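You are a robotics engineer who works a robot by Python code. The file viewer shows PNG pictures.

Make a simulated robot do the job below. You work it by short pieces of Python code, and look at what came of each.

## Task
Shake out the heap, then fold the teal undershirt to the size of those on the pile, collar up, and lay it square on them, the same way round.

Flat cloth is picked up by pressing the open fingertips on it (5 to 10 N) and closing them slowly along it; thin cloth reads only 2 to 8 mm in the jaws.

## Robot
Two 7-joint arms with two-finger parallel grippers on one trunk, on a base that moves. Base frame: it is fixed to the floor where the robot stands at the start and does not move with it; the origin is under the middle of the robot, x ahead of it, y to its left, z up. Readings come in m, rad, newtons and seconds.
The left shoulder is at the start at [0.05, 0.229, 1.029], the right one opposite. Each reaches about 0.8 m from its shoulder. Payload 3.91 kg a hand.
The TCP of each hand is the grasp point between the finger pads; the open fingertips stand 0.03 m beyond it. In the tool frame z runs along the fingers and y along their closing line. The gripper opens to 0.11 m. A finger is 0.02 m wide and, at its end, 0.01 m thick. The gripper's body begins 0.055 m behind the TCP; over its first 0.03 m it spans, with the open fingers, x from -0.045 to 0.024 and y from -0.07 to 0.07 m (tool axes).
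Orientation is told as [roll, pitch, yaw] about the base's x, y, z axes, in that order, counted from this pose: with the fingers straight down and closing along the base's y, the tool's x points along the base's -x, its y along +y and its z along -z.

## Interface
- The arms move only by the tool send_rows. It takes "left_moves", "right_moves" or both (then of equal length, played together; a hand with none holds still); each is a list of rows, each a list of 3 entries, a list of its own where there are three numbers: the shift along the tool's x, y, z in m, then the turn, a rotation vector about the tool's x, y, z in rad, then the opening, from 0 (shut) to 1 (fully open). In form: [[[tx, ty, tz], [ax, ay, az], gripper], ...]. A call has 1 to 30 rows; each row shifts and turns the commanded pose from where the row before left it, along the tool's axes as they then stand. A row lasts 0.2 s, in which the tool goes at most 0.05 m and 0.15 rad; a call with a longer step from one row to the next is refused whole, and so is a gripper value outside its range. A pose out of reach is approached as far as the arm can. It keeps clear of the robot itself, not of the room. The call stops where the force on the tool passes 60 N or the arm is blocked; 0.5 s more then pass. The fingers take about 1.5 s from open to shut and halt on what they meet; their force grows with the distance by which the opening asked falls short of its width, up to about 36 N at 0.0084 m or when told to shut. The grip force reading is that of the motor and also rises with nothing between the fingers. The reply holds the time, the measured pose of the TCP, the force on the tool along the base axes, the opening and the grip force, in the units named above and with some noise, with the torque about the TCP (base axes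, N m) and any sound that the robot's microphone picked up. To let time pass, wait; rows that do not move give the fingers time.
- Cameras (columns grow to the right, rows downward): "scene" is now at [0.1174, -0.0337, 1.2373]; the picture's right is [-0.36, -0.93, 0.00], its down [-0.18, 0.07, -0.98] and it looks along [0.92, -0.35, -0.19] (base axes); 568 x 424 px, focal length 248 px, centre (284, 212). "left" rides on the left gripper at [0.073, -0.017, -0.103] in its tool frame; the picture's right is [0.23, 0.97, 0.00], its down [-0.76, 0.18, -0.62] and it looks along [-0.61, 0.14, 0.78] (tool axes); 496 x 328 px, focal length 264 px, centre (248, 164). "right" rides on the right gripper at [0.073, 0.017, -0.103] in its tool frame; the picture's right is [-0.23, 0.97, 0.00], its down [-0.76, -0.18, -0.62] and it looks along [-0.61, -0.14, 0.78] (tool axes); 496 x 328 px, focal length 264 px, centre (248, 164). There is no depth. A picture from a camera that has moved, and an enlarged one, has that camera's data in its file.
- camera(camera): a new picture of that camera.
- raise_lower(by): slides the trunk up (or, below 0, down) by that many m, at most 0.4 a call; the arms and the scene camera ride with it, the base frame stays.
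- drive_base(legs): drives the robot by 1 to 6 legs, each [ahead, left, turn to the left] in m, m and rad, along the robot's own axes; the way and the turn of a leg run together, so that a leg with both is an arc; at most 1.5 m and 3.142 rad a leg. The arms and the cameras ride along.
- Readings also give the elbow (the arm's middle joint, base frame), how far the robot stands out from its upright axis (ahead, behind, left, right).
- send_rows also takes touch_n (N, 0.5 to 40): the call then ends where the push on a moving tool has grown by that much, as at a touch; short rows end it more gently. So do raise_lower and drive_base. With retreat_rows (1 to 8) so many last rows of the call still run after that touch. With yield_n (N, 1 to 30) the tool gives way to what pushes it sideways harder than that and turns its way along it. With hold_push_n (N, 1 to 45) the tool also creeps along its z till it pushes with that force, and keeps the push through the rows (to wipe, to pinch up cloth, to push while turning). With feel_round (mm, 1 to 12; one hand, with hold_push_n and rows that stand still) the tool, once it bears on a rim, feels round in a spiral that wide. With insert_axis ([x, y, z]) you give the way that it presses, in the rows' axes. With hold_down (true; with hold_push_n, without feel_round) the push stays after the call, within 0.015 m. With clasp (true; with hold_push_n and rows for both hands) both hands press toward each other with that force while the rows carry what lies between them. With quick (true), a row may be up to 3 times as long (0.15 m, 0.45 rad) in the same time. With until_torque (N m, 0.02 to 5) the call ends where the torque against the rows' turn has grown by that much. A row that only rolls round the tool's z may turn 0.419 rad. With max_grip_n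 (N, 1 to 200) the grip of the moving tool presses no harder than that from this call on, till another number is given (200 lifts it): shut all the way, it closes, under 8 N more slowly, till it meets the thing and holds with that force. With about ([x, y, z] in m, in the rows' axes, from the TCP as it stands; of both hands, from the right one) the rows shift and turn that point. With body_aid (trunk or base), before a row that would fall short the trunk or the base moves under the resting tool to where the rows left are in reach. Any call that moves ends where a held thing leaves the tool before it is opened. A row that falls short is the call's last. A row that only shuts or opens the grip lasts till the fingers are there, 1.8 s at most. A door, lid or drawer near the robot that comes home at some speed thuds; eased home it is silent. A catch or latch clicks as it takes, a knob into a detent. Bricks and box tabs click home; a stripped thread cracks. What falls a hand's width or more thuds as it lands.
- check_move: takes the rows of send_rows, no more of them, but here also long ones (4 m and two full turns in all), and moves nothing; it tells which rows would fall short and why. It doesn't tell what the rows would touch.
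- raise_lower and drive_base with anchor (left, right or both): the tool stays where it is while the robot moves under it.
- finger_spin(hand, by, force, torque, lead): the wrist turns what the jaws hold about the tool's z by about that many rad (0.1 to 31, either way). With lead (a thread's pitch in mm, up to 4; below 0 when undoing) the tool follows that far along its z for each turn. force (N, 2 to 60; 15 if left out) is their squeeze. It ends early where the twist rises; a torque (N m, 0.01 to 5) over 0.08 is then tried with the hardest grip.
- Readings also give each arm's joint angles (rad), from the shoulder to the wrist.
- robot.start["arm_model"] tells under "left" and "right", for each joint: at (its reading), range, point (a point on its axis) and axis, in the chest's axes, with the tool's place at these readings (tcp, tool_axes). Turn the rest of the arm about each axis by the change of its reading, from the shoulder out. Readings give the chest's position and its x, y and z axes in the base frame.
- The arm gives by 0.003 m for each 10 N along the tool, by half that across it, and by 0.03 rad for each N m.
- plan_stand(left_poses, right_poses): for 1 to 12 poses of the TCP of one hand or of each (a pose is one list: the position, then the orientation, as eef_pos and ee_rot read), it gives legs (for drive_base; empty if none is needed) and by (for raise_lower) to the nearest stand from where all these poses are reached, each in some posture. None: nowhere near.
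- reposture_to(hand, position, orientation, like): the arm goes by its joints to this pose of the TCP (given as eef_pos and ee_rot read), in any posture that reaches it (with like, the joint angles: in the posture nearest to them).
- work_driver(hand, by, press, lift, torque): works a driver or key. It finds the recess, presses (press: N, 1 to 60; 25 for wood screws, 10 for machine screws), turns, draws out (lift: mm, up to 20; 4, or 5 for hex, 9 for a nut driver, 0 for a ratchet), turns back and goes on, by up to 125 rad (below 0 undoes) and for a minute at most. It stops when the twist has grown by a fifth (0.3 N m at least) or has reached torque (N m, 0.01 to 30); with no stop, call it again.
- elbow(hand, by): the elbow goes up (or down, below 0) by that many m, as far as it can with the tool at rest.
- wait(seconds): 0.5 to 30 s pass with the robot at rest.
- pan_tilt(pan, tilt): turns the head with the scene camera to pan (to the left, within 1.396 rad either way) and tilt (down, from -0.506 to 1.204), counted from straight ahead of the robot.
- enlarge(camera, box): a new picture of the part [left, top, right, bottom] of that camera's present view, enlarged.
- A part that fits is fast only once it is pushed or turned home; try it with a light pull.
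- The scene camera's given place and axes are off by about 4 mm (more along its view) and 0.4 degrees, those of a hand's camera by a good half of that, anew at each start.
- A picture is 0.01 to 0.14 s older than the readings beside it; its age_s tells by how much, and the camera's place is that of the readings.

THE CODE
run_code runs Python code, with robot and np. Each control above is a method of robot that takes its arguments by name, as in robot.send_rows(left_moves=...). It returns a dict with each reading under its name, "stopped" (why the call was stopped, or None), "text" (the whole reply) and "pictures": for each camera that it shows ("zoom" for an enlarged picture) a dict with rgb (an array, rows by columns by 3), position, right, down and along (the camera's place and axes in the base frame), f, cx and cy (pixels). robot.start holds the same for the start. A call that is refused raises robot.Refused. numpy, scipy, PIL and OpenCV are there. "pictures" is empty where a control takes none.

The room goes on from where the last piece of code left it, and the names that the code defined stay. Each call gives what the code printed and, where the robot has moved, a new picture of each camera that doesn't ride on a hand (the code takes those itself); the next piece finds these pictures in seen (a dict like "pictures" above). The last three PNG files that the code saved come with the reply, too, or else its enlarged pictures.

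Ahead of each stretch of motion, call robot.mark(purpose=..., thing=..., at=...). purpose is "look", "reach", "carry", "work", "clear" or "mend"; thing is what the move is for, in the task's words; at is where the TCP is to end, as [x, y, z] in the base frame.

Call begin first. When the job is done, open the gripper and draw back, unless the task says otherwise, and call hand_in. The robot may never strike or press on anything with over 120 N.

Request:
begin()

```text
The code runs in /workdir/runs/start0.
clock: 0.0
left_eef_pos: [0.488, 0.0468, 1.1315]
left_ee_rot: [0.002, 0.007, 0.005]
left_force: [0.0, 0.0, 0.0]
left_wrist_torque: [0.0, 0.0, 0.0]
left_gripper_width: 0.1101
left_gripper_force: 0.0
left_joint angles: [2.442, 0.054, -2.183, 0.969, -0.588, 1.733, -2.428]
left_elbow: [0.2589, 0.229, 1.259]
right_eef_pos: [0.3584, -0.2209, 1.1363]
right_ee_rot: [0.009, -0.007, 0.0]
right_force: [0.0, 0.0, 0.0]
right_wrist_torque: [0.0, 0.0, 0.0]
right_gripper_width: 0.1101
right_gripper_force: 0.1
right_joint angles: [2.733, 0.752, -2.107, 1.724, -0.747, 1.792, -2.302]
right_elbow: [0.154, -0.4279, 1.2427]
trunk travel left (down, up): [-0.249, 0.254]
robot x, y, heading: [-0.0027, 0.0026, -0.005]
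stands out: [0.54, 0.3, 0.3, 0.5]
chest position: [0.0001, -0.0001, 1.0288]
chest axes: [[1.0, 0.0, 0.0], [0.0, 1.0, 0.0], [0.0, 0.0, 1.0]]
head pan, tilt: [-0.365, 0.192]
at 0 s; pictures: scene
```

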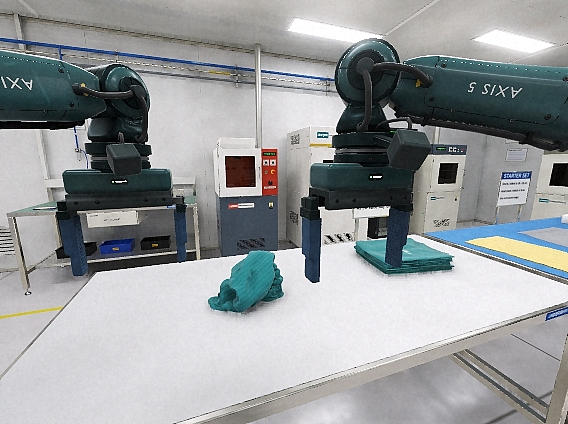

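```python
import numpy as np, cv2
from PIL import Image
print(robot.start.keys())
print(robot.start['arm_model'])
print(robot.start['text'])
def save(p,name,scale=1):
    im=Image.fromarray(p['rgb'])
    if scale!=1: im=im.resize((int(im.width*scale),int(im.height*scale)),Image.LANCZOS)
    im.save(name)
def info(p):
    print({k:(np.round(v,4).tolist() if not isinstance(v,str) else v) for k,v in p.items() if k!='rgb'})
s0=robot.start['pictures']['scene']; info(s0)
l0=robot.camera(camera='left')['pictures']['left']; info(l0)
r0=robot.camera(camera='right')['pictures']['right']; info(r0)
save(l0,'l0.png',2); save(r0,'r0.png',2)
z=robot.enlarge(camera='scene',box=[190,210,480,330])['pictures']['zoom']; info(z); save(z,'z0.png')
```

```text
dict_keys(['stopped', 'text', 'clock', 'left_eef_pos', 'left_ee_rot', 'left_force', 'left_wrist_torque', 'left_gripper_width', 'left_gripper_force', 'left_joint angles', 'left_elbow', 'right_eef_pos', 'right_ee_rot', 'right_force', 'right_wrist_torque', 'right_gripper_width', 'right_gripper_force', 'right_joint angles', 'right_elbow', 'trunk travel left (down, up)', 'robot x, y, heading', 'stands out', 'chest position', 'chest axes', 'head pan, tilt', 'pictures', 'arm_model'])
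{'left': {'at': [2.44102, 0.05341, -2.18376, 0.96813, -0.58765, 1.73241, -2.42705], 'range': [[-1.15192, 2.96706], [-0.40143, 2.56563], [-2.56563, 2.56563], [0.03491, 2.51327], [-2.86234, 2.86234], [-2.00713, 2.00713], [-3.00197, 3.00197]], 'point': [[0.05, 0.1646, 0.0], [0.05, 0.229, 0.0], [0.1099, 0.234, 0.071], [0.2589, 0.2292, 0.2299], [0.3362, 0.1776, 0.2612], [0.4893, 0.0465, 0.2927], [0.4889, 0.0466, 0.2377]], 'axis': [[0.0, -1.0, 0.0], [-0.7645, 0.0, 0.6446], [-0.6437, -0.0533, -0.7634], [0.6056, 0.5744, -0.5507], [-0.7504, 0.6427, -0.1547], [0.6509, 0.7591, -0.0035], [0.007, -0.0014, 1.0]], 'slides': [False, False, False, False, False, False, False], 'tcp': [0.488, 0.0468, 0.1027], 'tool_axes': [[-1.0, -0.0058, 0.007], [-0.0058, 1.0, 0.0014], [-0.007, 0.0014, -1.0]]}, 'right': {'at': [2.73249, 0.75224, -2.10696, 1.72404, -0.74752, 1.79193, -2.30191], 'range': [[-1.15192, 2.96706], [-0.40143, 2.56563], [-2.56563, 2.56563], [0.03491, 2.51327], [-2.86234, 2.86234], [-2.00713, 2.00713], [-3.00197, 3.00197]], 'point': [[0.05, -0.1646, 0.0], [0.05, -0.229, 0.0], [0.077, -0.2925, 0.0623], [0.1541, -0.4283, 0.2144], [0.2244, -0.3703, 0.2507], [0.3569, -0.2225, 0.2975], [0.3573, -0.222, 0.2425]], 'axis': [[0.0, -1.0, 0.0], [0.9175, 0.0, -0.3978], [0.2905, -0.6833, 0.6698], [-0.6498, 0.373, 0.6623], [0.6498, 0.7246, 0.2295], [-0.7446, 0.6675, 0.0008], [0.0063, 0.0082, -0.9999]], 'slides': [False, False, False, False, False, False, False], 'tcp': [0.3581, -0.2209, 0.1075], 'tool_axes': [[-1.0, -0.0002, -0.0063], [-0.0002, 1.0, 0.0082], [0.0063, 0.0082, -0.9999]]}}
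clock: 0.0
left_eef_pos: [0.488, 0.0468, 1.1315]
left_ee_rot: [0.002, 0.007, 0.005]
left_force: [0.0, 0.0, 0.0]
left_wrist_torque: [0.0, 0.0, 0.0]
left_gripper_width: 0.1101
left_gripper_force: 0.0
left_joint angles: [2.442, 0.054, -2.183, 0.969, -0.588, 1.733, -2.428]
left_elbow: [0.2589, 0.229, 1.259]
right_eef_pos: [0.3584, -0.2209, 1.1363]
right_ee_rot: [0.009, -0.007, 0.0]
right_force: [0.0, 0.0, 0.0]
right_wrist_torque: [0.0, 0.0, 0.0]
right_gripper_width: 0.1101
right_gripper_force: 0.1
right_joint angles: [2.733, 0.752, -2.107, 1.724, -0.747, 1.792, -2.302]
right_elbow: [0.154, -0.4279, 1.2427]
trunk travel left (down, up): [-0.249, 0.254]
robot x, y, heading: [-0.0027, 0.0026, -0.005]
stands out: [0.54, 0.3, 0.3, 0.5]
chest position: [0.0001, -0.0001, 1.0288]
chest axes: [[1.0, 0.0, 0.0], [0.0, 1.0, 0.0], [0.0, 0.0, 1.0]]
head pan, tilt: [-0.365, 0.192]
{'position': [0.1174, -0.0337, 1.2373], 'right': [-0.3572, -0.934, 0.0], 'down': [-0.1778, 0.068, -0.9817], 'along': [0.917, -0.3506, -0.1904], 'f': 248.4, 'cx': 284.0, 'cy': 212.0, 'age_s': 0.042}
{'position': [0.4156, 0.0288, 1.2346], 'right': [-0.2324, 0.9726, 0.003], 'down': [0.766, 0.1811, 0.6168], 'along': [0.5994, 0.1457, -0.7871], 'f': 263.6, 'cx': 248.0, 'cy': 164.0, 'age_s': 0.044}
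{'position': [0.2842, -0.2046, 1.2393], 'right': [0.2275, 0.9738, 0.0086], 'down': [0.7586, -0.1827, 0.6254], 'along': [0.6106, -0.1357, -0.7802], 'f': 263.6, 'cx': 248.0, 'cy': 164.0, 'age_s': 0.023}
{'position': [0.1174, -0.0337, 1.2373], 'right': [-0.3572, -0.934, 0.0], 'down': [-0.1778, 0.068, -0.9817], 'along': [0.917, -0.3506, -0.1904], 'f': 486.6, 'cx': 184.1, 'cy': 98.4, 'age_s': 0.042}
at 0 s; pictures: l0.png, r0.png, z0.png
```

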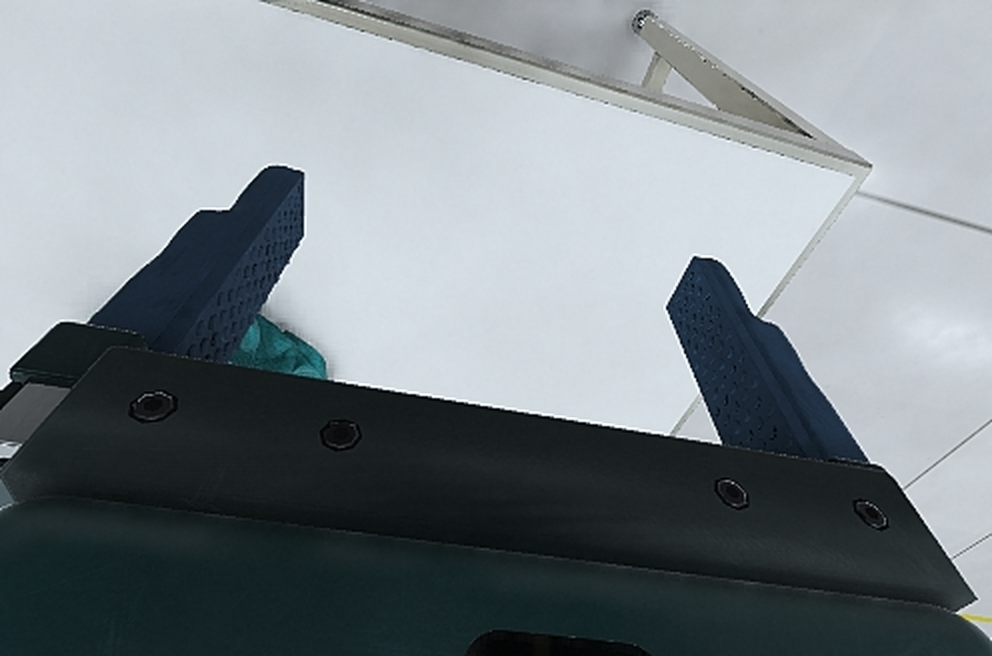

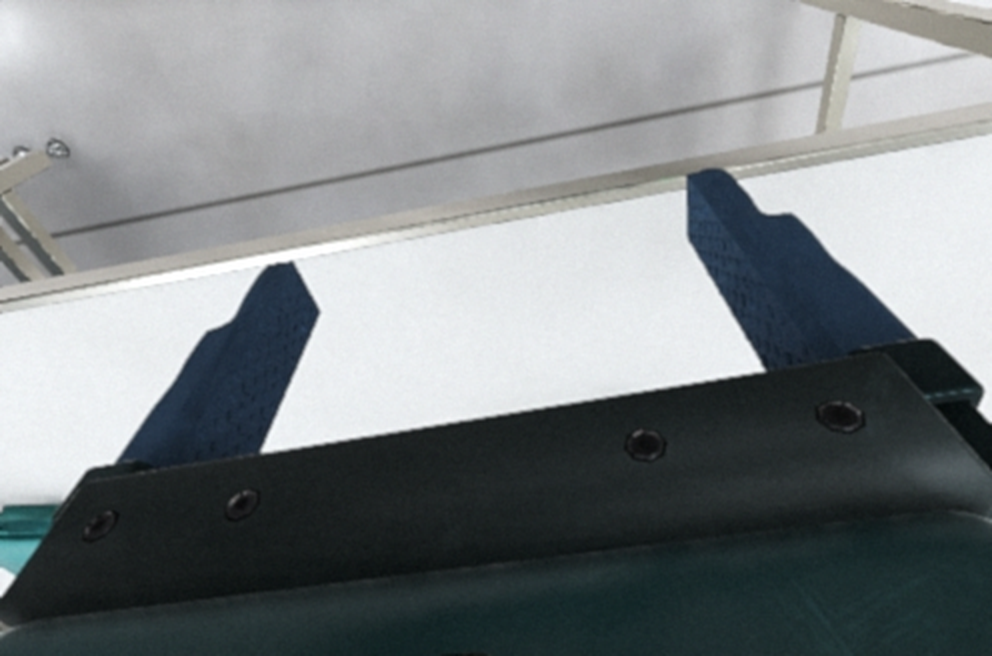

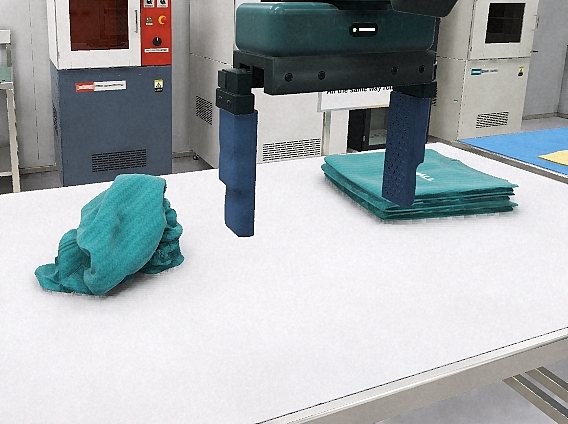

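```python
def ray(p,u,v):
    d=np.array(p['along'])+np.array(p['right'])*(u-p['cx'])/p['f']+np.array(p['down'])*(v-p['cy'])/p['f']
    return np.array(p['position']),d/np.linalg.norm(d)
def onz(p,u,v,z):
    o,d=ray(p,u,v); return o+d*(z-o[2])/d[2]
def proj(p,X):
    X=np.asarray(X,float)-np.array(p['position'])
    w=X@np.array(p['along'])
    return np.stack([p['cx']+p['f']*(X@np.array(p['right']))/w,p['cy']+p['f']*(X@np.array(p['down']))/w],-1)
def tri(obs):
    A=np.zeros((3,3));b=np.zeros(3)
    for p,u,v in obs:
        o,d=ray(p,u,v);M=np.eye(3)-np.outer(d,d);A+=M;b+=M@o
    X=np.linalg.solve(A,b)
    return X,[np.round(proj(p,X)-[u,v],1) for p,u,v in obs]
for z in [0.7,0.75,0.8,0.85,0.9]:
    print(z,'scene',onz(s0,195,419,z).round(3),onz(s0,560,304,z).round(3),'left',onz(l0,855/2,178/2,z).round(3),onz(l0,300/2,12/2,z).round(3),'right',onz(r0,0,312/2,z).round(3),onz(r0,990/2,135/2,z).round(3))
z1=robot.enlarge(camera='scene',box=[340,190,470,290])['pictures']['zoom']; save(z1,'z1.png',2)
z2=robot.enlarge(camera='scene',box=[195,240,305,320])['pictures']['zoom']; save(z2,'z2.png',2)
z3=robot.enlarge(camera='scene',box=[480,140,568,230])['pictures']['zoom']; save(z3,'z3.png',1)
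```

```text
0.7 scene [ 0.595 -0.012  0.7  ] [ 0.558 -1.356  0.7  ] left [0.54 0.45 0.7 ] [ 0.52  -0.121  0.7  ] right [ 0.534 -0.904  0.7  ] [0.578 0.25  0.7  ]
0.75 scene [ 0.551 -0.014  0.75 ] [ 0.517 -1.233  0.75 ] left [0.528 0.41  0.75 ] [ 0.51  -0.107  0.75 ] right [ 0.511 -0.839  0.75 ] [0.551 0.208 0.75 ]
0.8 scene [ 0.506 -0.016  0.8  ] [ 0.476 -1.11   0.8  ] left [0.517 0.371 0.8  ] [ 0.501 -0.093  0.8  ] right [ 0.487 -0.774  0.8  ] [0.524 0.166 0.8  ]
0.85 scene [ 0.462 -0.018  0.85 ] [ 0.435 -0.987  0.85 ] left [0.505 0.332 0.85 ] [ 0.491 -0.079  0.85 ] right [ 0.464 -0.709  0.85 ] [0.497 0.123 0.85 ]
0.9 scene [ 0.417 -0.02   0.9  ] [ 0.394 -0.864  0.9  ] left [0.493 0.292 0.9  ] [ 0.481 -0.065  0.9  ] right [ 0.441 -0.644  0.9  ] [0.469 0.081 0.9  ]
at 0 s; pictures: z1.png, z2.png, z3.png
```

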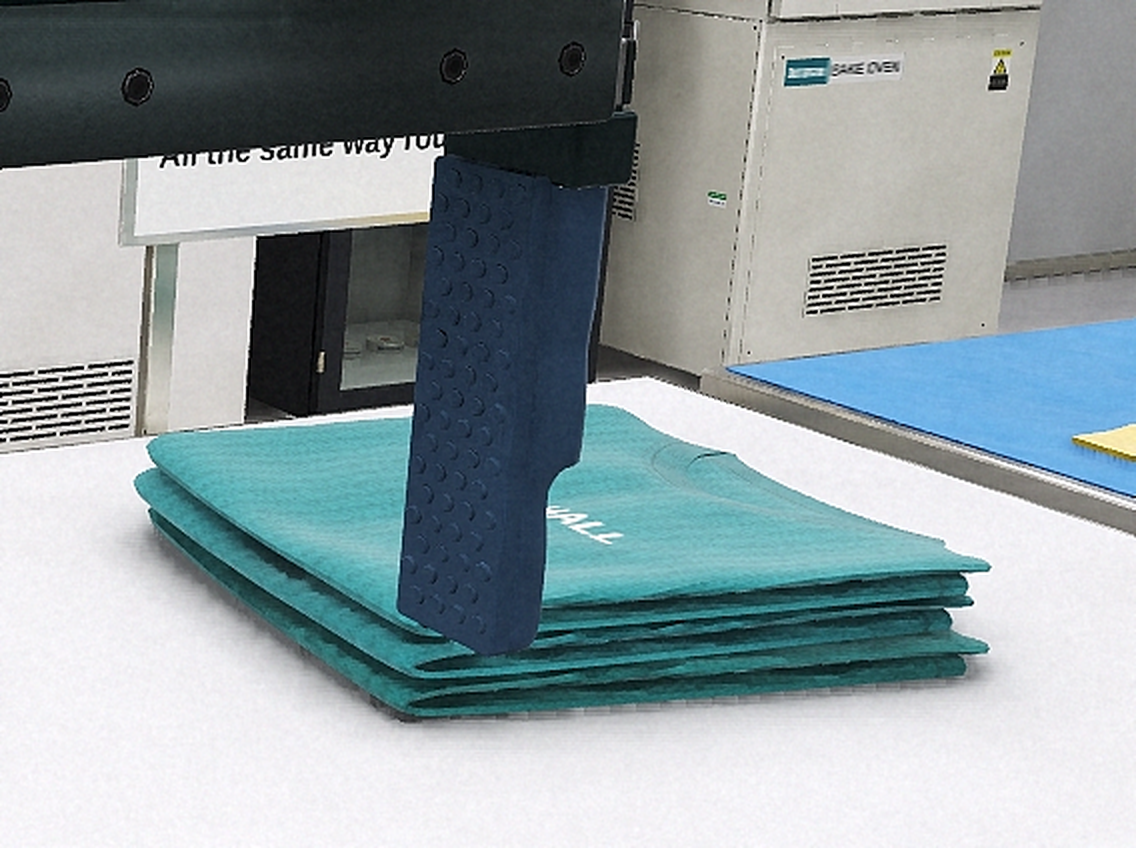

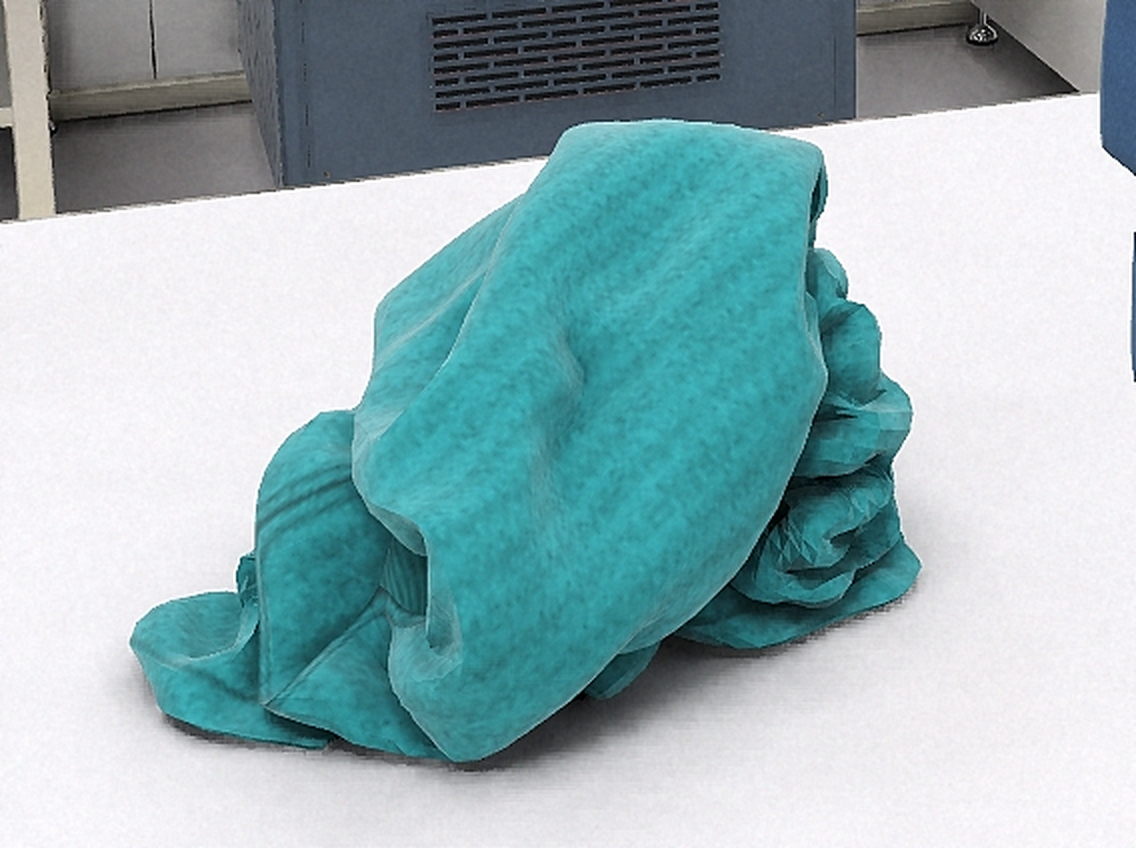

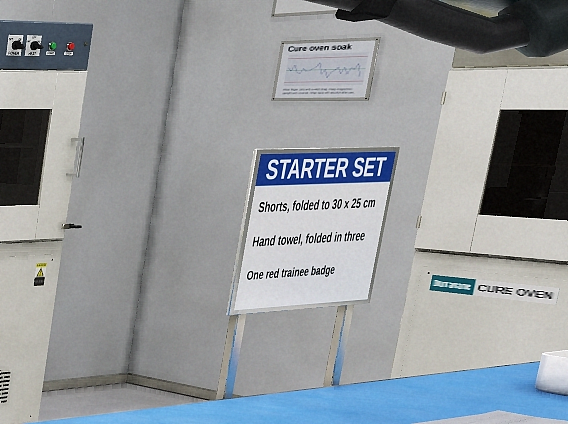

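```python
for z in [0.78,0.80,0.82]:
    print('z',z)
    print('heap',[onz(z2,u/2,v/2,z).round(3).tolist() for u,v in [(170,722),(460,762),(915,590),(760,648)]])
    print('pile bottom',[onz(z1,u/2,v/2,z).round(3).tolist() for u,v in [(410,718),(965,675),(152,525)]])
    print('table far',[onz(z1,u/2,v/2,z).round(3).tolist() for u,v in [(0,452),(650,378),(1136,535)]], onz(s0,92,273,z).round(3), onz(s0,0,380,z).round(3))
    for h in (0.04,0.05,0.06):
        print(' pile top',h,[onz(z1,u/2,v/2,z+h).round(3).tolist() for u,v in [(410,630),(985,568),(600,405),(150,440)]])
```

```text
z 0.78
heap [[0.877, -0.075, 0.78], [0.824, -0.155, 0.78], [0.868, -0.319, 0.78], [0.852, -0.259, 0.78]]
pile bottom [[0.874, -0.784, 0.78], [0.812, -1.09, 0.78], [1.149, -0.835, 0.78]]
table far [[1.307, -0.827, 0.78], [1.284, -1.401, 0.78], [0.918, -1.39, 0.78]] [1.336 0.378 0.78 ] [0.762 0.375 0.78 ]
 pile top 0.04 [[0.887, -0.792, 0.82], [0.843, -1.142, 0.82], [1.145, -1.194, 0.82], [1.189, -0.862, 0.82]]
 pile top 0.05 [[0.869, -0.773, 0.83], [0.826, -1.116, 0.83], [1.12, -1.167, 0.83], [1.164, -0.842, 0.83]]
 pile top 0.06 [[0.85, -0.755, 0.84], [0.808, -1.089, 0.84], [1.095, -1.139, 0.84], [1.138, -0.822, 0.84]]
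z 0.8
heap [[0.844, -0.073, 0.8], [0.793, -0.15, 0.8], [0.835, -0.307, 0.8], [0.82, -0.249, 0.8]]
pile bottom [[0.841, -0.751, 0.8], [0.781, -1.044, 0.8], [1.104, -0.8, 0.8]]
table far [[1.255, -0.793, 0.8], [1.233, -1.341, 0.8], [0.883, -1.33, 0.8]] [1.282 0.36  0.8  ] [0.734 0.357 0.8  ]
 pile top 0.04 [[0.85, -0.755, 0.84], [0.808, -1.089, 0.84], [1.095, -1.139, 0.84], [1.138, -0.822, 0.84]]
 pile top 0.05 [[0.832, -0.737, 0.85], [0.791, -1.063, 0.85], [1.071, -1.111, 0.85], [1.112, -0.802, 0.85]]
 pile top 0.06 [[0.813, -0.719, 0.86], [0.773, -1.036, 0.86], [1.046, -1.083, 0.86], [1.087, -0.782, 0.86]]
z 0.82
heap [[0.811, -0.071, 0.82], [0.762, -0.144, 0.82], [0.802, -0.294, 0.82], [0.788, -0.239, 0.82]]
pile bottom [[0.808, -0.718, 0.82], [0.751, -0.998, 0.82], [1.058, -0.765, 0.82]]
table far [[1.203, -0.758, 0.82], [1.182, -1.281, 0.82], [0.848, -1.271, 0.82]] [1.229 0.342 0.82 ] [0.706 0.339 0.82 ]
 pile top 0.04 [[0.813, -0.719, 0.86], [0.773, -1.036, 0.86], [1.046, -1.083, 0.86], [1.087, -0.782, 0.86]]
 pile top 0.05 [[0.795, -0.701, 0.87], [0.756, -1.01, 0.87], [1.021, -1.055, 0.87], [1.061, -0.762, 0.87]]
 pile top 0.06 [[0.777, -0.683, 0.88], [0.739, -0.983, 0.88], [0.997, -1.027, 0.88], [1.035, -0.743, 0.88]]
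at 0 s; pictures: none, as the robot has not moved
```

```python
robot.mark(purpose='look',thing='table edge and heap',at=robot.start['right_eef_pos'])
r=robot.pan_tilt(pan=-0.15,tilt=1.0)
print(r['text'])
s1=robot.camera(camera='scene')['pictures']['scene']; info(s1); save(s1,'s1.png',2)
```

```text
clock: 1.5
left_eef_pos: [0.488, 0.0468, 1.1315]
left_ee_rot: [0.002, 0.007, 0.005]
left_force: [0.1, 0.0, 0.0]
left_wrist_torque: [0.01, 0.01, 0.0]
left_gripper_width: 0.1101
left_gripper_force: 0.0
left_joint angles: [2.442, 0.054, -2.183, 0.969, -0.588, 1.733, -2.428]
left_elbow: [0.2589, 0.229, 1.259]
right_eef_pos: [0.3583, -0.2209, 1.1363]
right_ee_rot: [0.009, -0.007, 0.0]
right_force: [0.0, 0.1, 0.2]
right_wrist_torque: [-0.02, 0.0, 0.0]
right_gripper_width: 0.1101
right_gripper_force: 0.1
right_joint angles: [2.733, 0.752, -2.107, 1.724, -0.747, 1.792, -2.302]
right_elbow: [0.154, -0.4279, 1.2427]
trunk travel left (down, up): [-0.249, 0.254]
robot x, y, heading: [-0.0027, 0.0026, -0.005]
stands out: [0.54, 0.3, 0.3, 0.5]
chest position: [0.0001, -0.0001, 1.0288]
chest axes: [[1.0, 0.0, 0.0], [0.0, 1.0, 0.0], [0.0, 0.0, 1.0]]
head pan, tilt: [-0.152, 0.998]
{'position': [0.099, -0.0106, 1.167], 'right': [-0.1506, -0.9886, 0.0], 'down': [-0.8309, 0.1266, -0.5419], 'along': [0.5357, -0.0816, -0.8404], 'f': 248.4, 'cx': 284.0, 'cy': 212.0, 'age_s': 0.051}
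at 2 s; pictures: scene, s1.png
```

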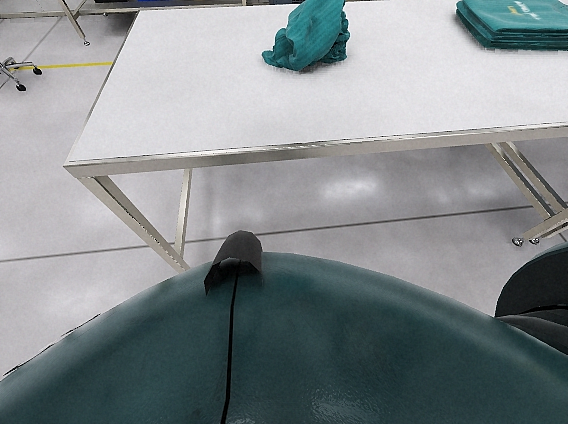

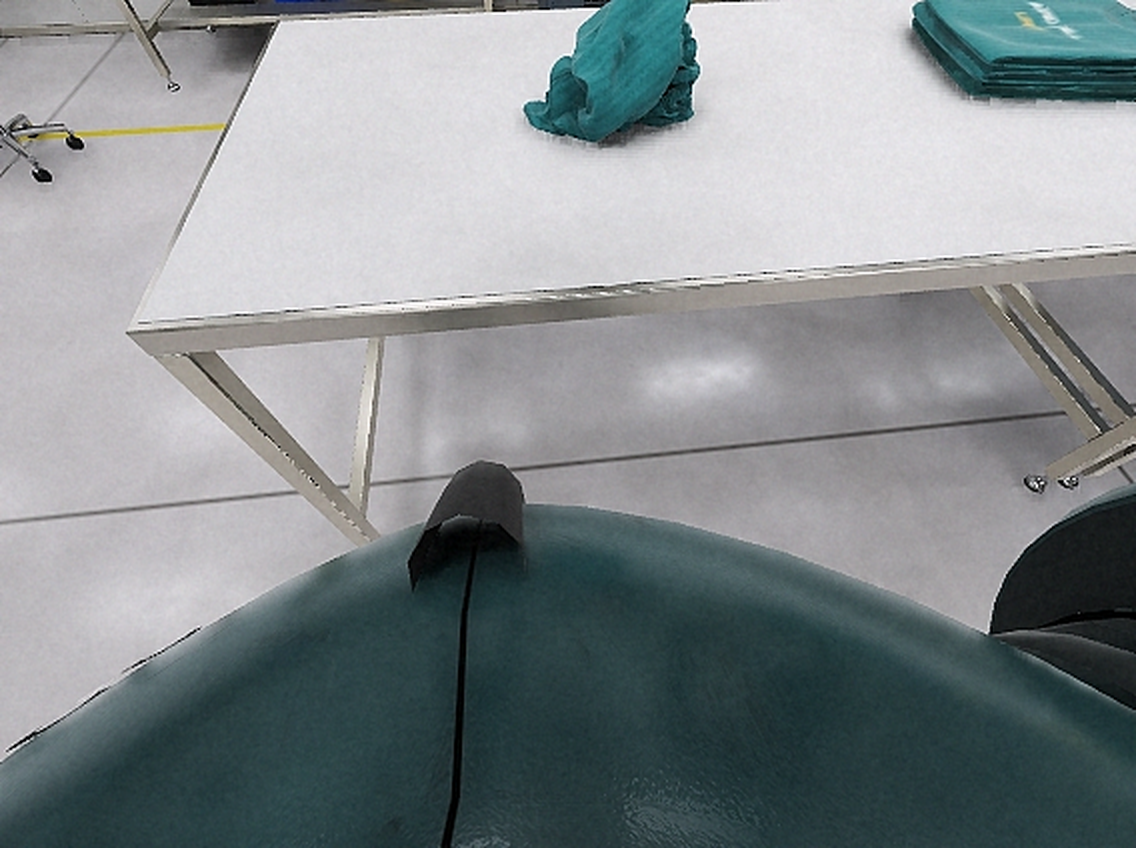

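```python
print(tri([(s1,129/2,332/2),(l0,872/2,166/2)]))
print(tri([(s1,137/2,323/2),(l0,855/2,178/2)]))
print('heap left tip',tri([(s1,524/2,106/2),(z2,130/2,640/2)]))
print('heap near',tri([(s1,600/2,142/2),(z2,460/2,762/2)]))
for z in (0.79,0.8,0.81):
    print(z,onz(s1,129/2,332/2,z).round(3),onz(s1,1136/2,254/2,z).round(3),onz(s1,280/2,22/2,z).round(3),onz(s1,600/2,142/2,z).round(3),onz(z2,460/2,762/2,z).round(3))
from scipy.spatial.transform import Rotation as Rot, Slerp
from scipy.optimize import least_squares
R0=np.diag([-1.,1,-1])
def e2R(e): return Rot.from_euler('xyz',e).as_matrix()@R0
def R2e(R): return Rot.from_matrix(R@R0).as_euler('xyz')
AM=robot.start['arm_model']
def fk(h,q,full=False):
    m=AM[h]; R=np.eye(3); t=np.zeros(3); pts=[]
    for i in range(7):
        a=np.array(m['axis'][i]);a=a/np.linalg.norm(a);p=np.array(m['point'][i])
        pts.append(R@p+t)
        Ri=Rot.from_rotvec(a*(q[i]-m['at'][i])).as_matrix()
        t=t+R@(p-Ri@p); R=R@Ri
    P=R@np.array(m['tcp'])+t; Rt=R@np.array(m['tool_axes']).T
    return (P,Rt,np.array(pts)) if full else (P,Rt)
for h in AM:
    P,Rt,pts=fk(h,AM[h]['at'],True); print(np.linalg.norm(pts[3]-pts[1]),np.linalg.norm(pts[5]-pts[3]),np.linalg.norm(P-pts[5]))
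    print(fk(h,[0]*7,True)[2].round(3),fk(h,[0]*7)[1].round(2))
a=robot.enlarge(camera='scene',box=[245,0,365,90])['pictures']['zoom']; save(a,'a.png',2)
b=robot.enlarge(camera='scene',box=[448,0,568,70])['pictures']['zoom']; save(b,'b.png',2)
```

```text
(array([0.50336413, 0.37041598, 0.80459824]), [array([-2.3, -0.3]), array([-2.3, -0.4])])
(array([0.51598301, 0.36596628, 0.80325679]), [array([-1.4, -0.2]), array([-1.4, -0.2])])
heap left tip (array([ 0.86192406, -0.06370242,  0.81861296]), [array([ 0., -0.]), array([-0.3, -0. ])])
heap near (array([ 0.76562517, -0.15022887,  0.81417593]), [array([-1.9, -1.1]), array([9.7, 3.5])])
0.79 [0.518 0.381 0.79 ] [ 0.472 -0.733  0.79 ] [1.314 0.354 0.79 ] [ 0.805 -0.164  0.79 ] [ 0.808 -0.152  0.79 ]
0.8 [0.507 0.371 0.8  ] [ 0.462 -0.714  0.8  ] [1.282 0.345 0.8  ] [ 0.786 -0.16   0.8  ] [ 0.793 -0.15   0.8  ]
0.81 [0.496 0.36  0.81 ] [ 0.452 -0.695  0.81 ] [1.25  0.335 0.81 ] [ 0.767 -0.156  0.81 ] [ 0.777 -0.147  0.81 ]
0.3106336427369064 0.30067805041272966 0.1900046841527861
[[ 0.05   0.165  0.   ]
 [ 0.05   0.229  0.   ]
 [ 0.05   0.229 -0.093]
 [ 0.07   0.229 -0.31 ]
 [ 0.05   0.229 -0.406]
 [ 0.05   0.229 -0.61 ]
 [ 0.05   0.229 -0.665]] [[-1. -0. -0.]
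 [-0.  1. -0.]
 [ 0. -0. -1.]]
0.3106841804791483 0.30064445779026094 0.19001052602421795
[[ 0.05  -0.165  0.   ]
 [ 0.05  -0.229  0.   ]
 [ 0.05  -0.229 -0.093]
 [ 0.07  -0.229 -0.31 ]
 [ 0.05  -0.229 -0.406]
 [ 0.05  -0.229 -0.61 ]
 [ 0.05  -0.229 -0.665]] [[-1. -0.  0.]
 [-0.  1. -0.]
 [-0. -0. -1.]]
at 2 s; pictures: a.png, b.png
```

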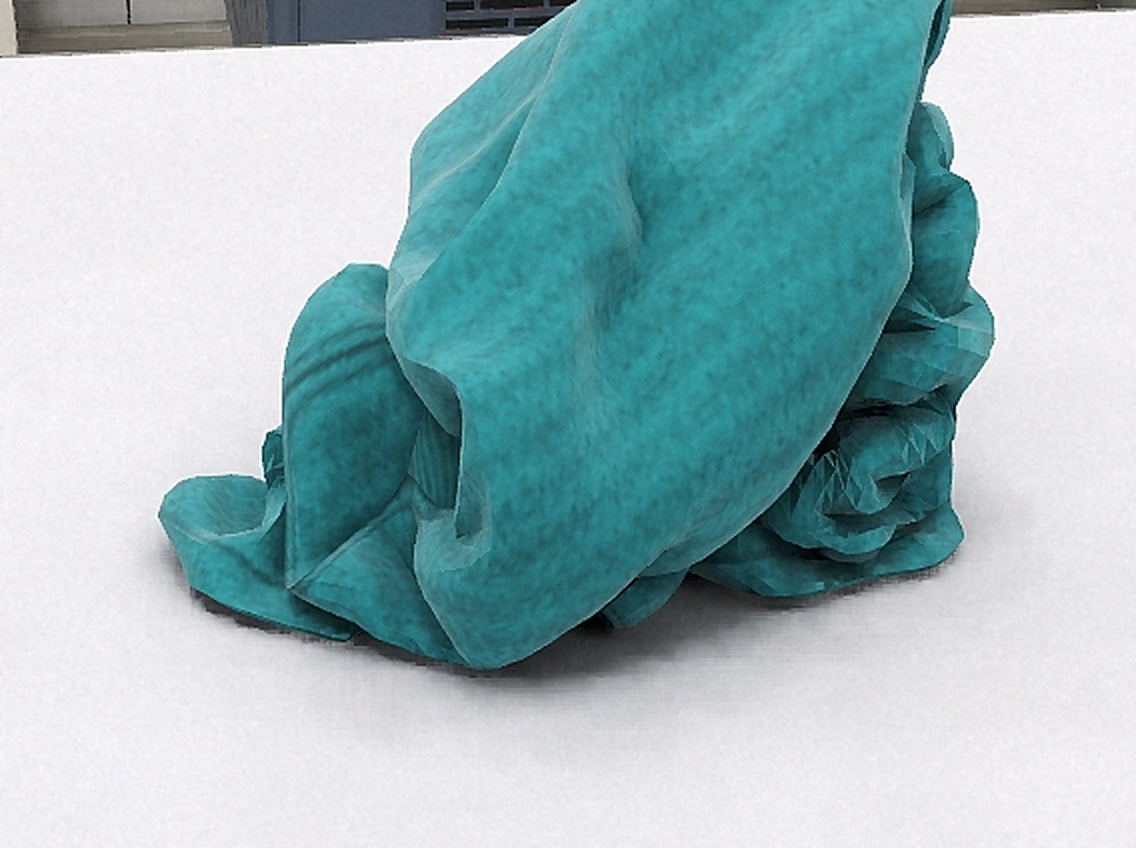

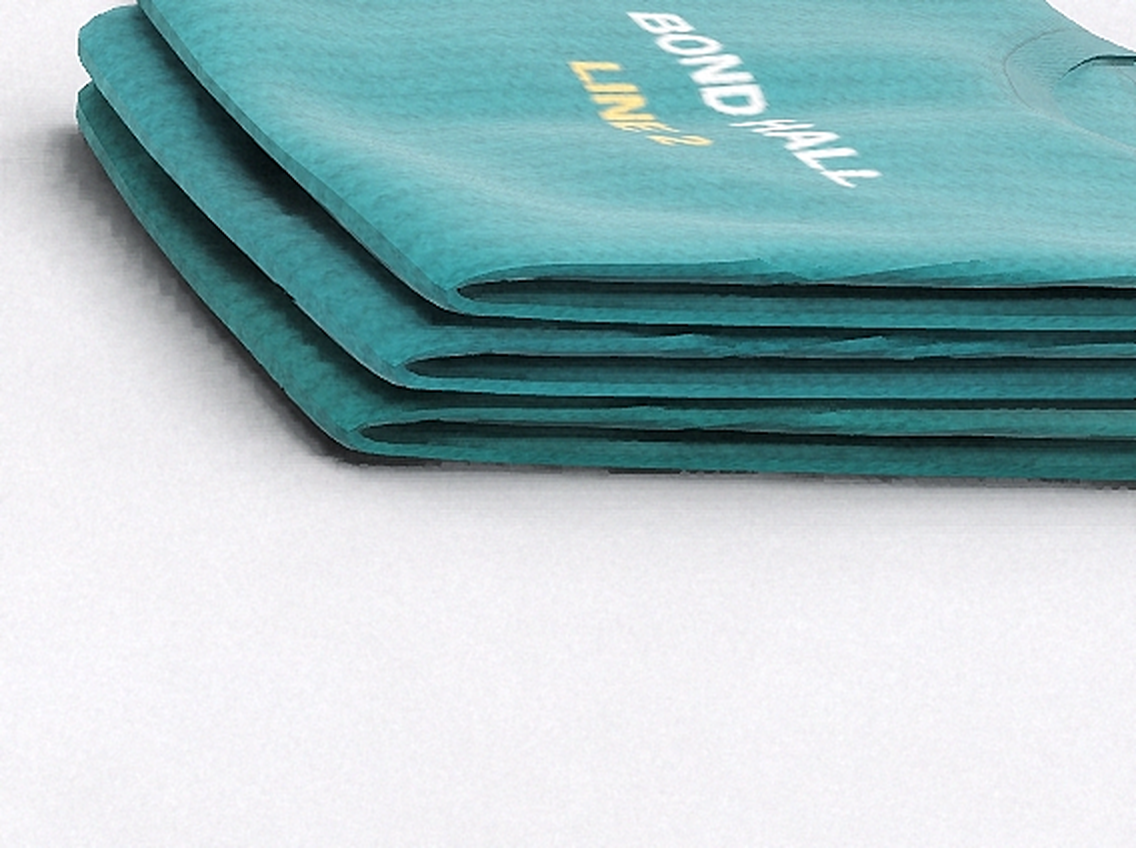

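```python
robot.mark(purpose='reach',thing='teal undershirt heap',at=[0.60,-0.39,1.38])
r=robot.raise_lower(by=0.24); print(r['stopped'],r['chest position'])
r=robot.drive_base(legs=[[0.23,-0.17,-0.03]]); print(r['text'])
r=robot.pan_tilt(pan=0.0,tilt=0.8)
s2=robot.camera(camera='scene')['pictures']['scene']; info(s2); save(s2,'s2.png',2)
```

```text
None [0.0002, -0.0, 1.2692]
clock: 7.5
left_eef_pos: [0.7132, -0.1425, 1.3713]
left_ee_rot: [0.002, 0.007, -0.03]
left_force: [0.3, -0.1, -0.5]
left_wrist_torque: [0.0, 0.03, 0.0]
left_gripper_width: 0.1101
left_gripper_force: 0.0
left_joint angles: [2.443, 0.052, -2.187, 0.97, -0.585, 1.731, -2.428]
left_elbow: [0.4901, 0.0479, 1.4991]
right_eef_pos: [0.5742, -0.4059, 1.3758]
right_ee_rot: [0.009, -0.005, -0.035]
right_force: [-0.1, 0.1, 0.1]
right_wrist_torque: [-0.03, -0.02, 0.0]
right_gripper_width: 0.1101
right_gripper_force: 0.0
right_joint angles: [2.731, 0.752, -2.107, 1.724, -0.747, 1.791, -2.302]
right_elbow: [0.3621, -0.6061, 1.4829]
trunk travel left (down, up): [-0.489, 0.014]
robot x, y, heading: [0.2255, -0.1727, -0.03]
stands out: [0.54, 0.3, 0.3, 0.5]
chest position: [0.2239, -0.1725, 1.2688]
chest axes: [[0.9994, -0.0352, -0.0005], [0.0352, 0.9994, 0.0003], [0.0005, -0.0003, 1.0]]
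head pan, tilt: [-0.152, 0.998]
{'position': [0.3343, -0.1762, 1.4221], 'right': [-0.0343, -0.9994, 0.0], 'down': [-0.7171, 0.0246, -0.6965], 'along': [0.6961, -0.0239, -0.7176], 'f': 248.4, 'cx': 284.0, 'cy': 212.0, 'age_s': 0.031}
at 9 s; pictures: scene, s2.png
```

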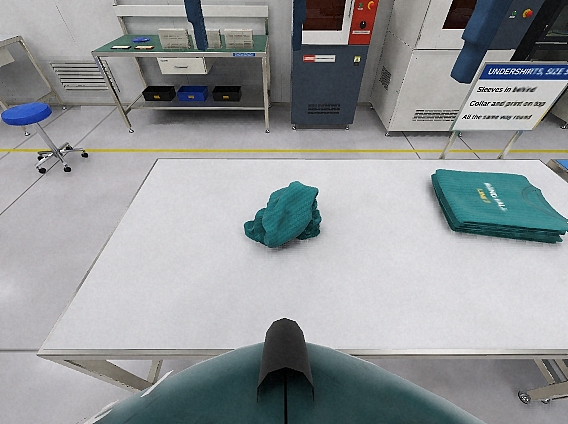

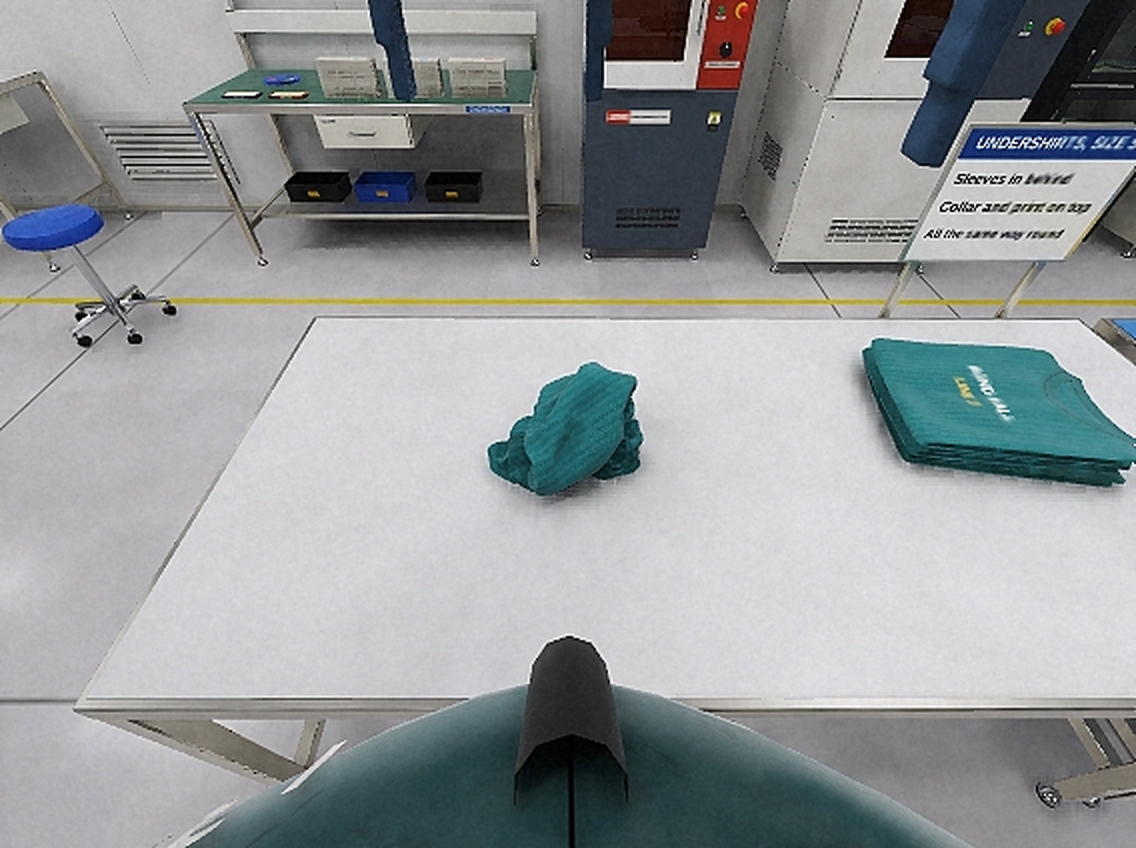

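```python
a2=robot.enlarge(camera='scene',box=[232,170,338,255])['pictures']['zoom']; save(a2,'a.png',2)
b2=robot.enlarge(camera='scene',box=[420,150,568,260])['pictures']['zoom']; save(b2,'b.png',2)
l2=robot.camera(camera='left')['pictures']['left']; save(l2,'l.png',2)
print('corner FL',tri([(s1,129/2,332/2),(l0,872/2,166/2),(s2,75/2,710/2)]))
print('corner BL',tri([(s1,280/2,22/2),(s2,315/2,318/2)]))
print('corner BR',tri([(z1,650/2,378/2),(s2,1078/2,320/2)]))
```

```text
corner FL (array([0.50725048, 0.3723866 , 0.80073185]), [array([-1.2, -0.3]), array([-4.1,  1.2]), array([-2.4,  1.7])])
corner BL (array([1.27681336, 0.34439333, 0.80241946]), [array([-0.5, -0.3]), array([0.4, 0.2])])
corner BR (array([ 1.19663057, -1.29832889,  0.81407249]), [array([-0.3,  0.1]), array([0.1, 0. ])])
at 9 s; pictures: a.png, b.png, l.png
```

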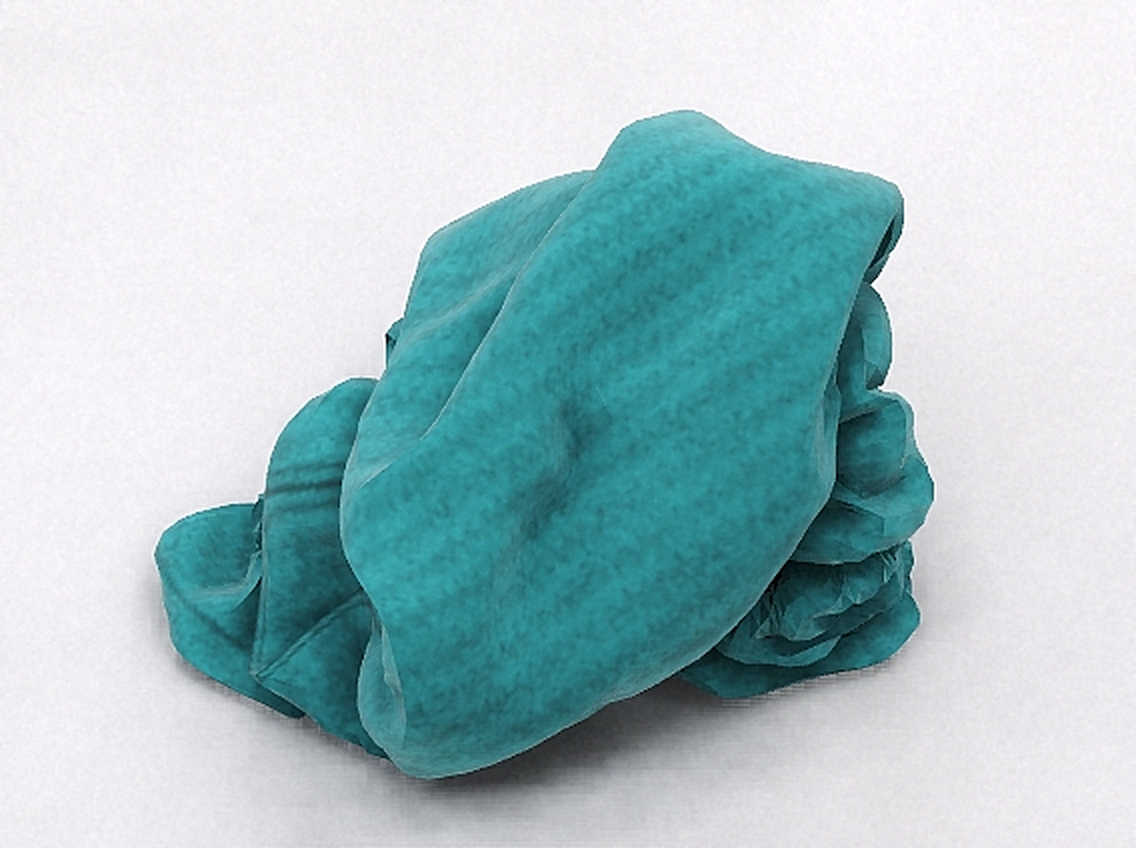

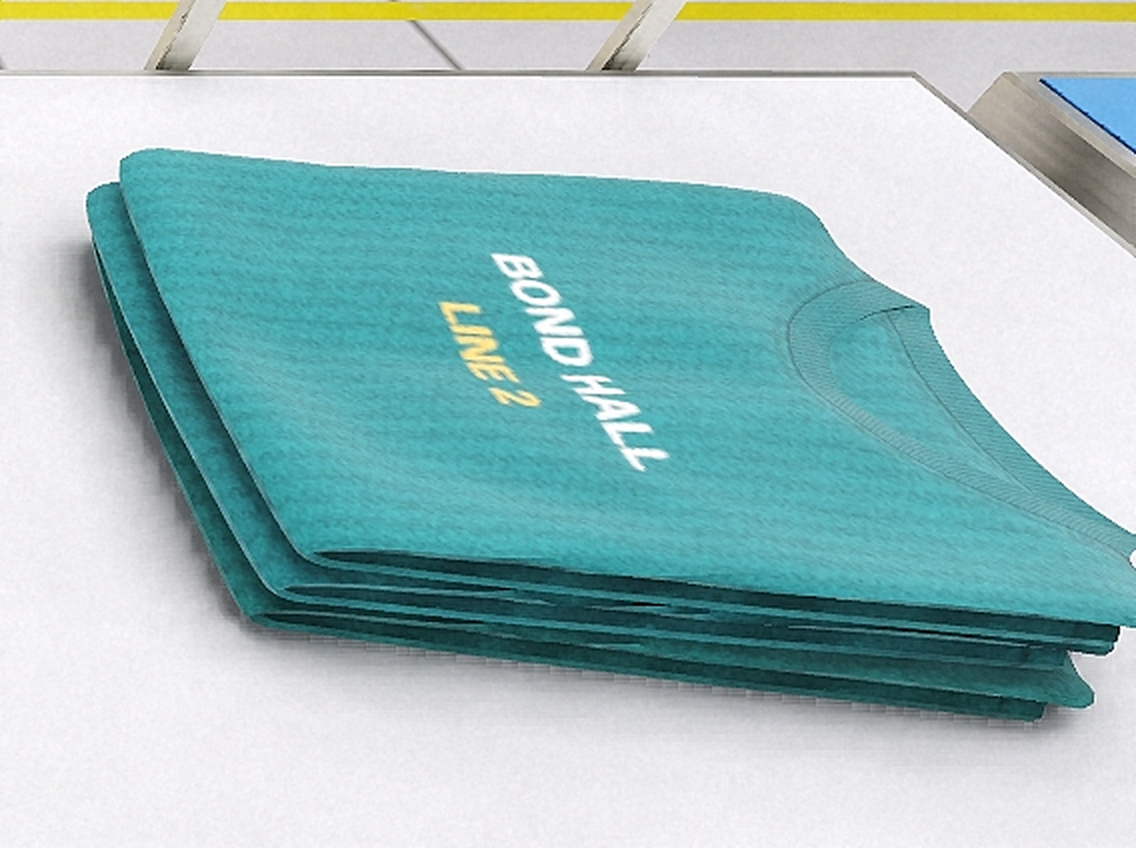

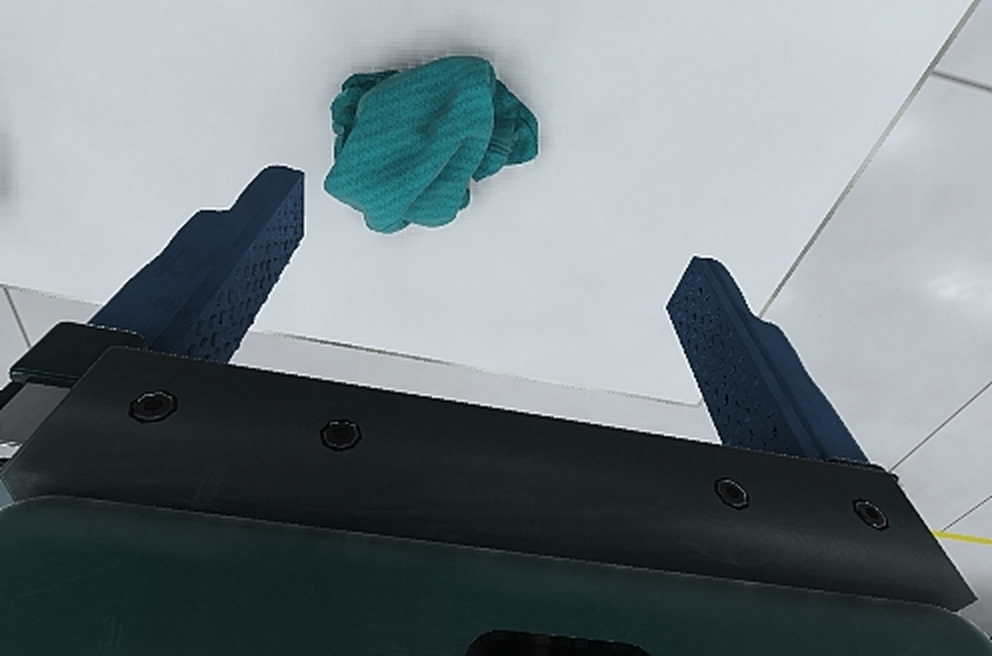

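```python
c2=robot.enlarge(camera='left',box=[155,15,285,125])['pictures']['zoom']; save(c2,'a.png',2); info(c2)
d2=robot.enlarge(camera='scene',box=[238,198,298,252])['pictures']['zoom']; save(d2,'b.png',2)
print('pile TL near',tri([(b2,305/2,555/2),(z1,410/2,632/2)]))
print('pile TL far',tri([(b2,135/2,152/2),(z1,152/2,437/2)]))
print('pile TR far',tri([(b2,790/2,198/2),(z1,605/2,405/2)]))
print('collar far',tri([(b2,930/2,310/2),(z1,735/2,452/2)]))
print('pile BL near',tri([(b2,255/2,622/2),(z1,410/2,715/2),(b,350/2,450/2)]))
print('pile BR near',tri([(b2,1040/2,720/2),(z1,965/2,673/2)]))
print('L end of HALL',tri([(b2,643/2,468/2),(z1,620/2,545/2),(b,870/2,186/2)]))
```

```text
{'position': [0.6397, -0.1578, 1.4745], 'right': [-0.1983, 0.9801, 0.003], 'down': [0.7718, 0.1542, 0.6168], 'along': [0.6042, 0.1247, -0.7871], 'f': 786.0, 'cx': 331.5, 'cy': 444.3, 'age_s': 0.033}
pile TL near (array([ 0.82632889, -0.73328624,  0.85182703]), [array([-1.6, -0.4]), array([ 1.1, -0. ])])
pile TL far (array([ 1.07565549, -0.77582588,  0.86584602]), [array([-0.8, -0.1]), array([0.5, 0. ])])
pile TR far (array([ 1.02739522, -1.0669707 ,  0.86715497]), [array([-1. , -0.1]), array([ 0.5, -0.1])])
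collar far (array([ 0.95899274, -1.09209869,  0.85549977]), [array([0.3, 0.1]), array([-0.4,  0.1])])
pile BL near (array([ 0.83034879, -0.74088709,  0.80455143]), [array([ 1.3, -0.2]), array([0.4, 3.4]), array([ 0.4, -5. ])])
pile BR near (array([ 0.76347679, -1.01731817,  0.81270167]), [array([-0.6, -0.1]), array([ 0.2, -0. ])])
L end of HALL (array([ 0.864962  , -0.90150286,  0.85485255]), [array([5.4, 0.9]), array([-0.2,  2.7]), array([-3.8, -4.6])])
at 9 s; pictures: a.png, b.png
```

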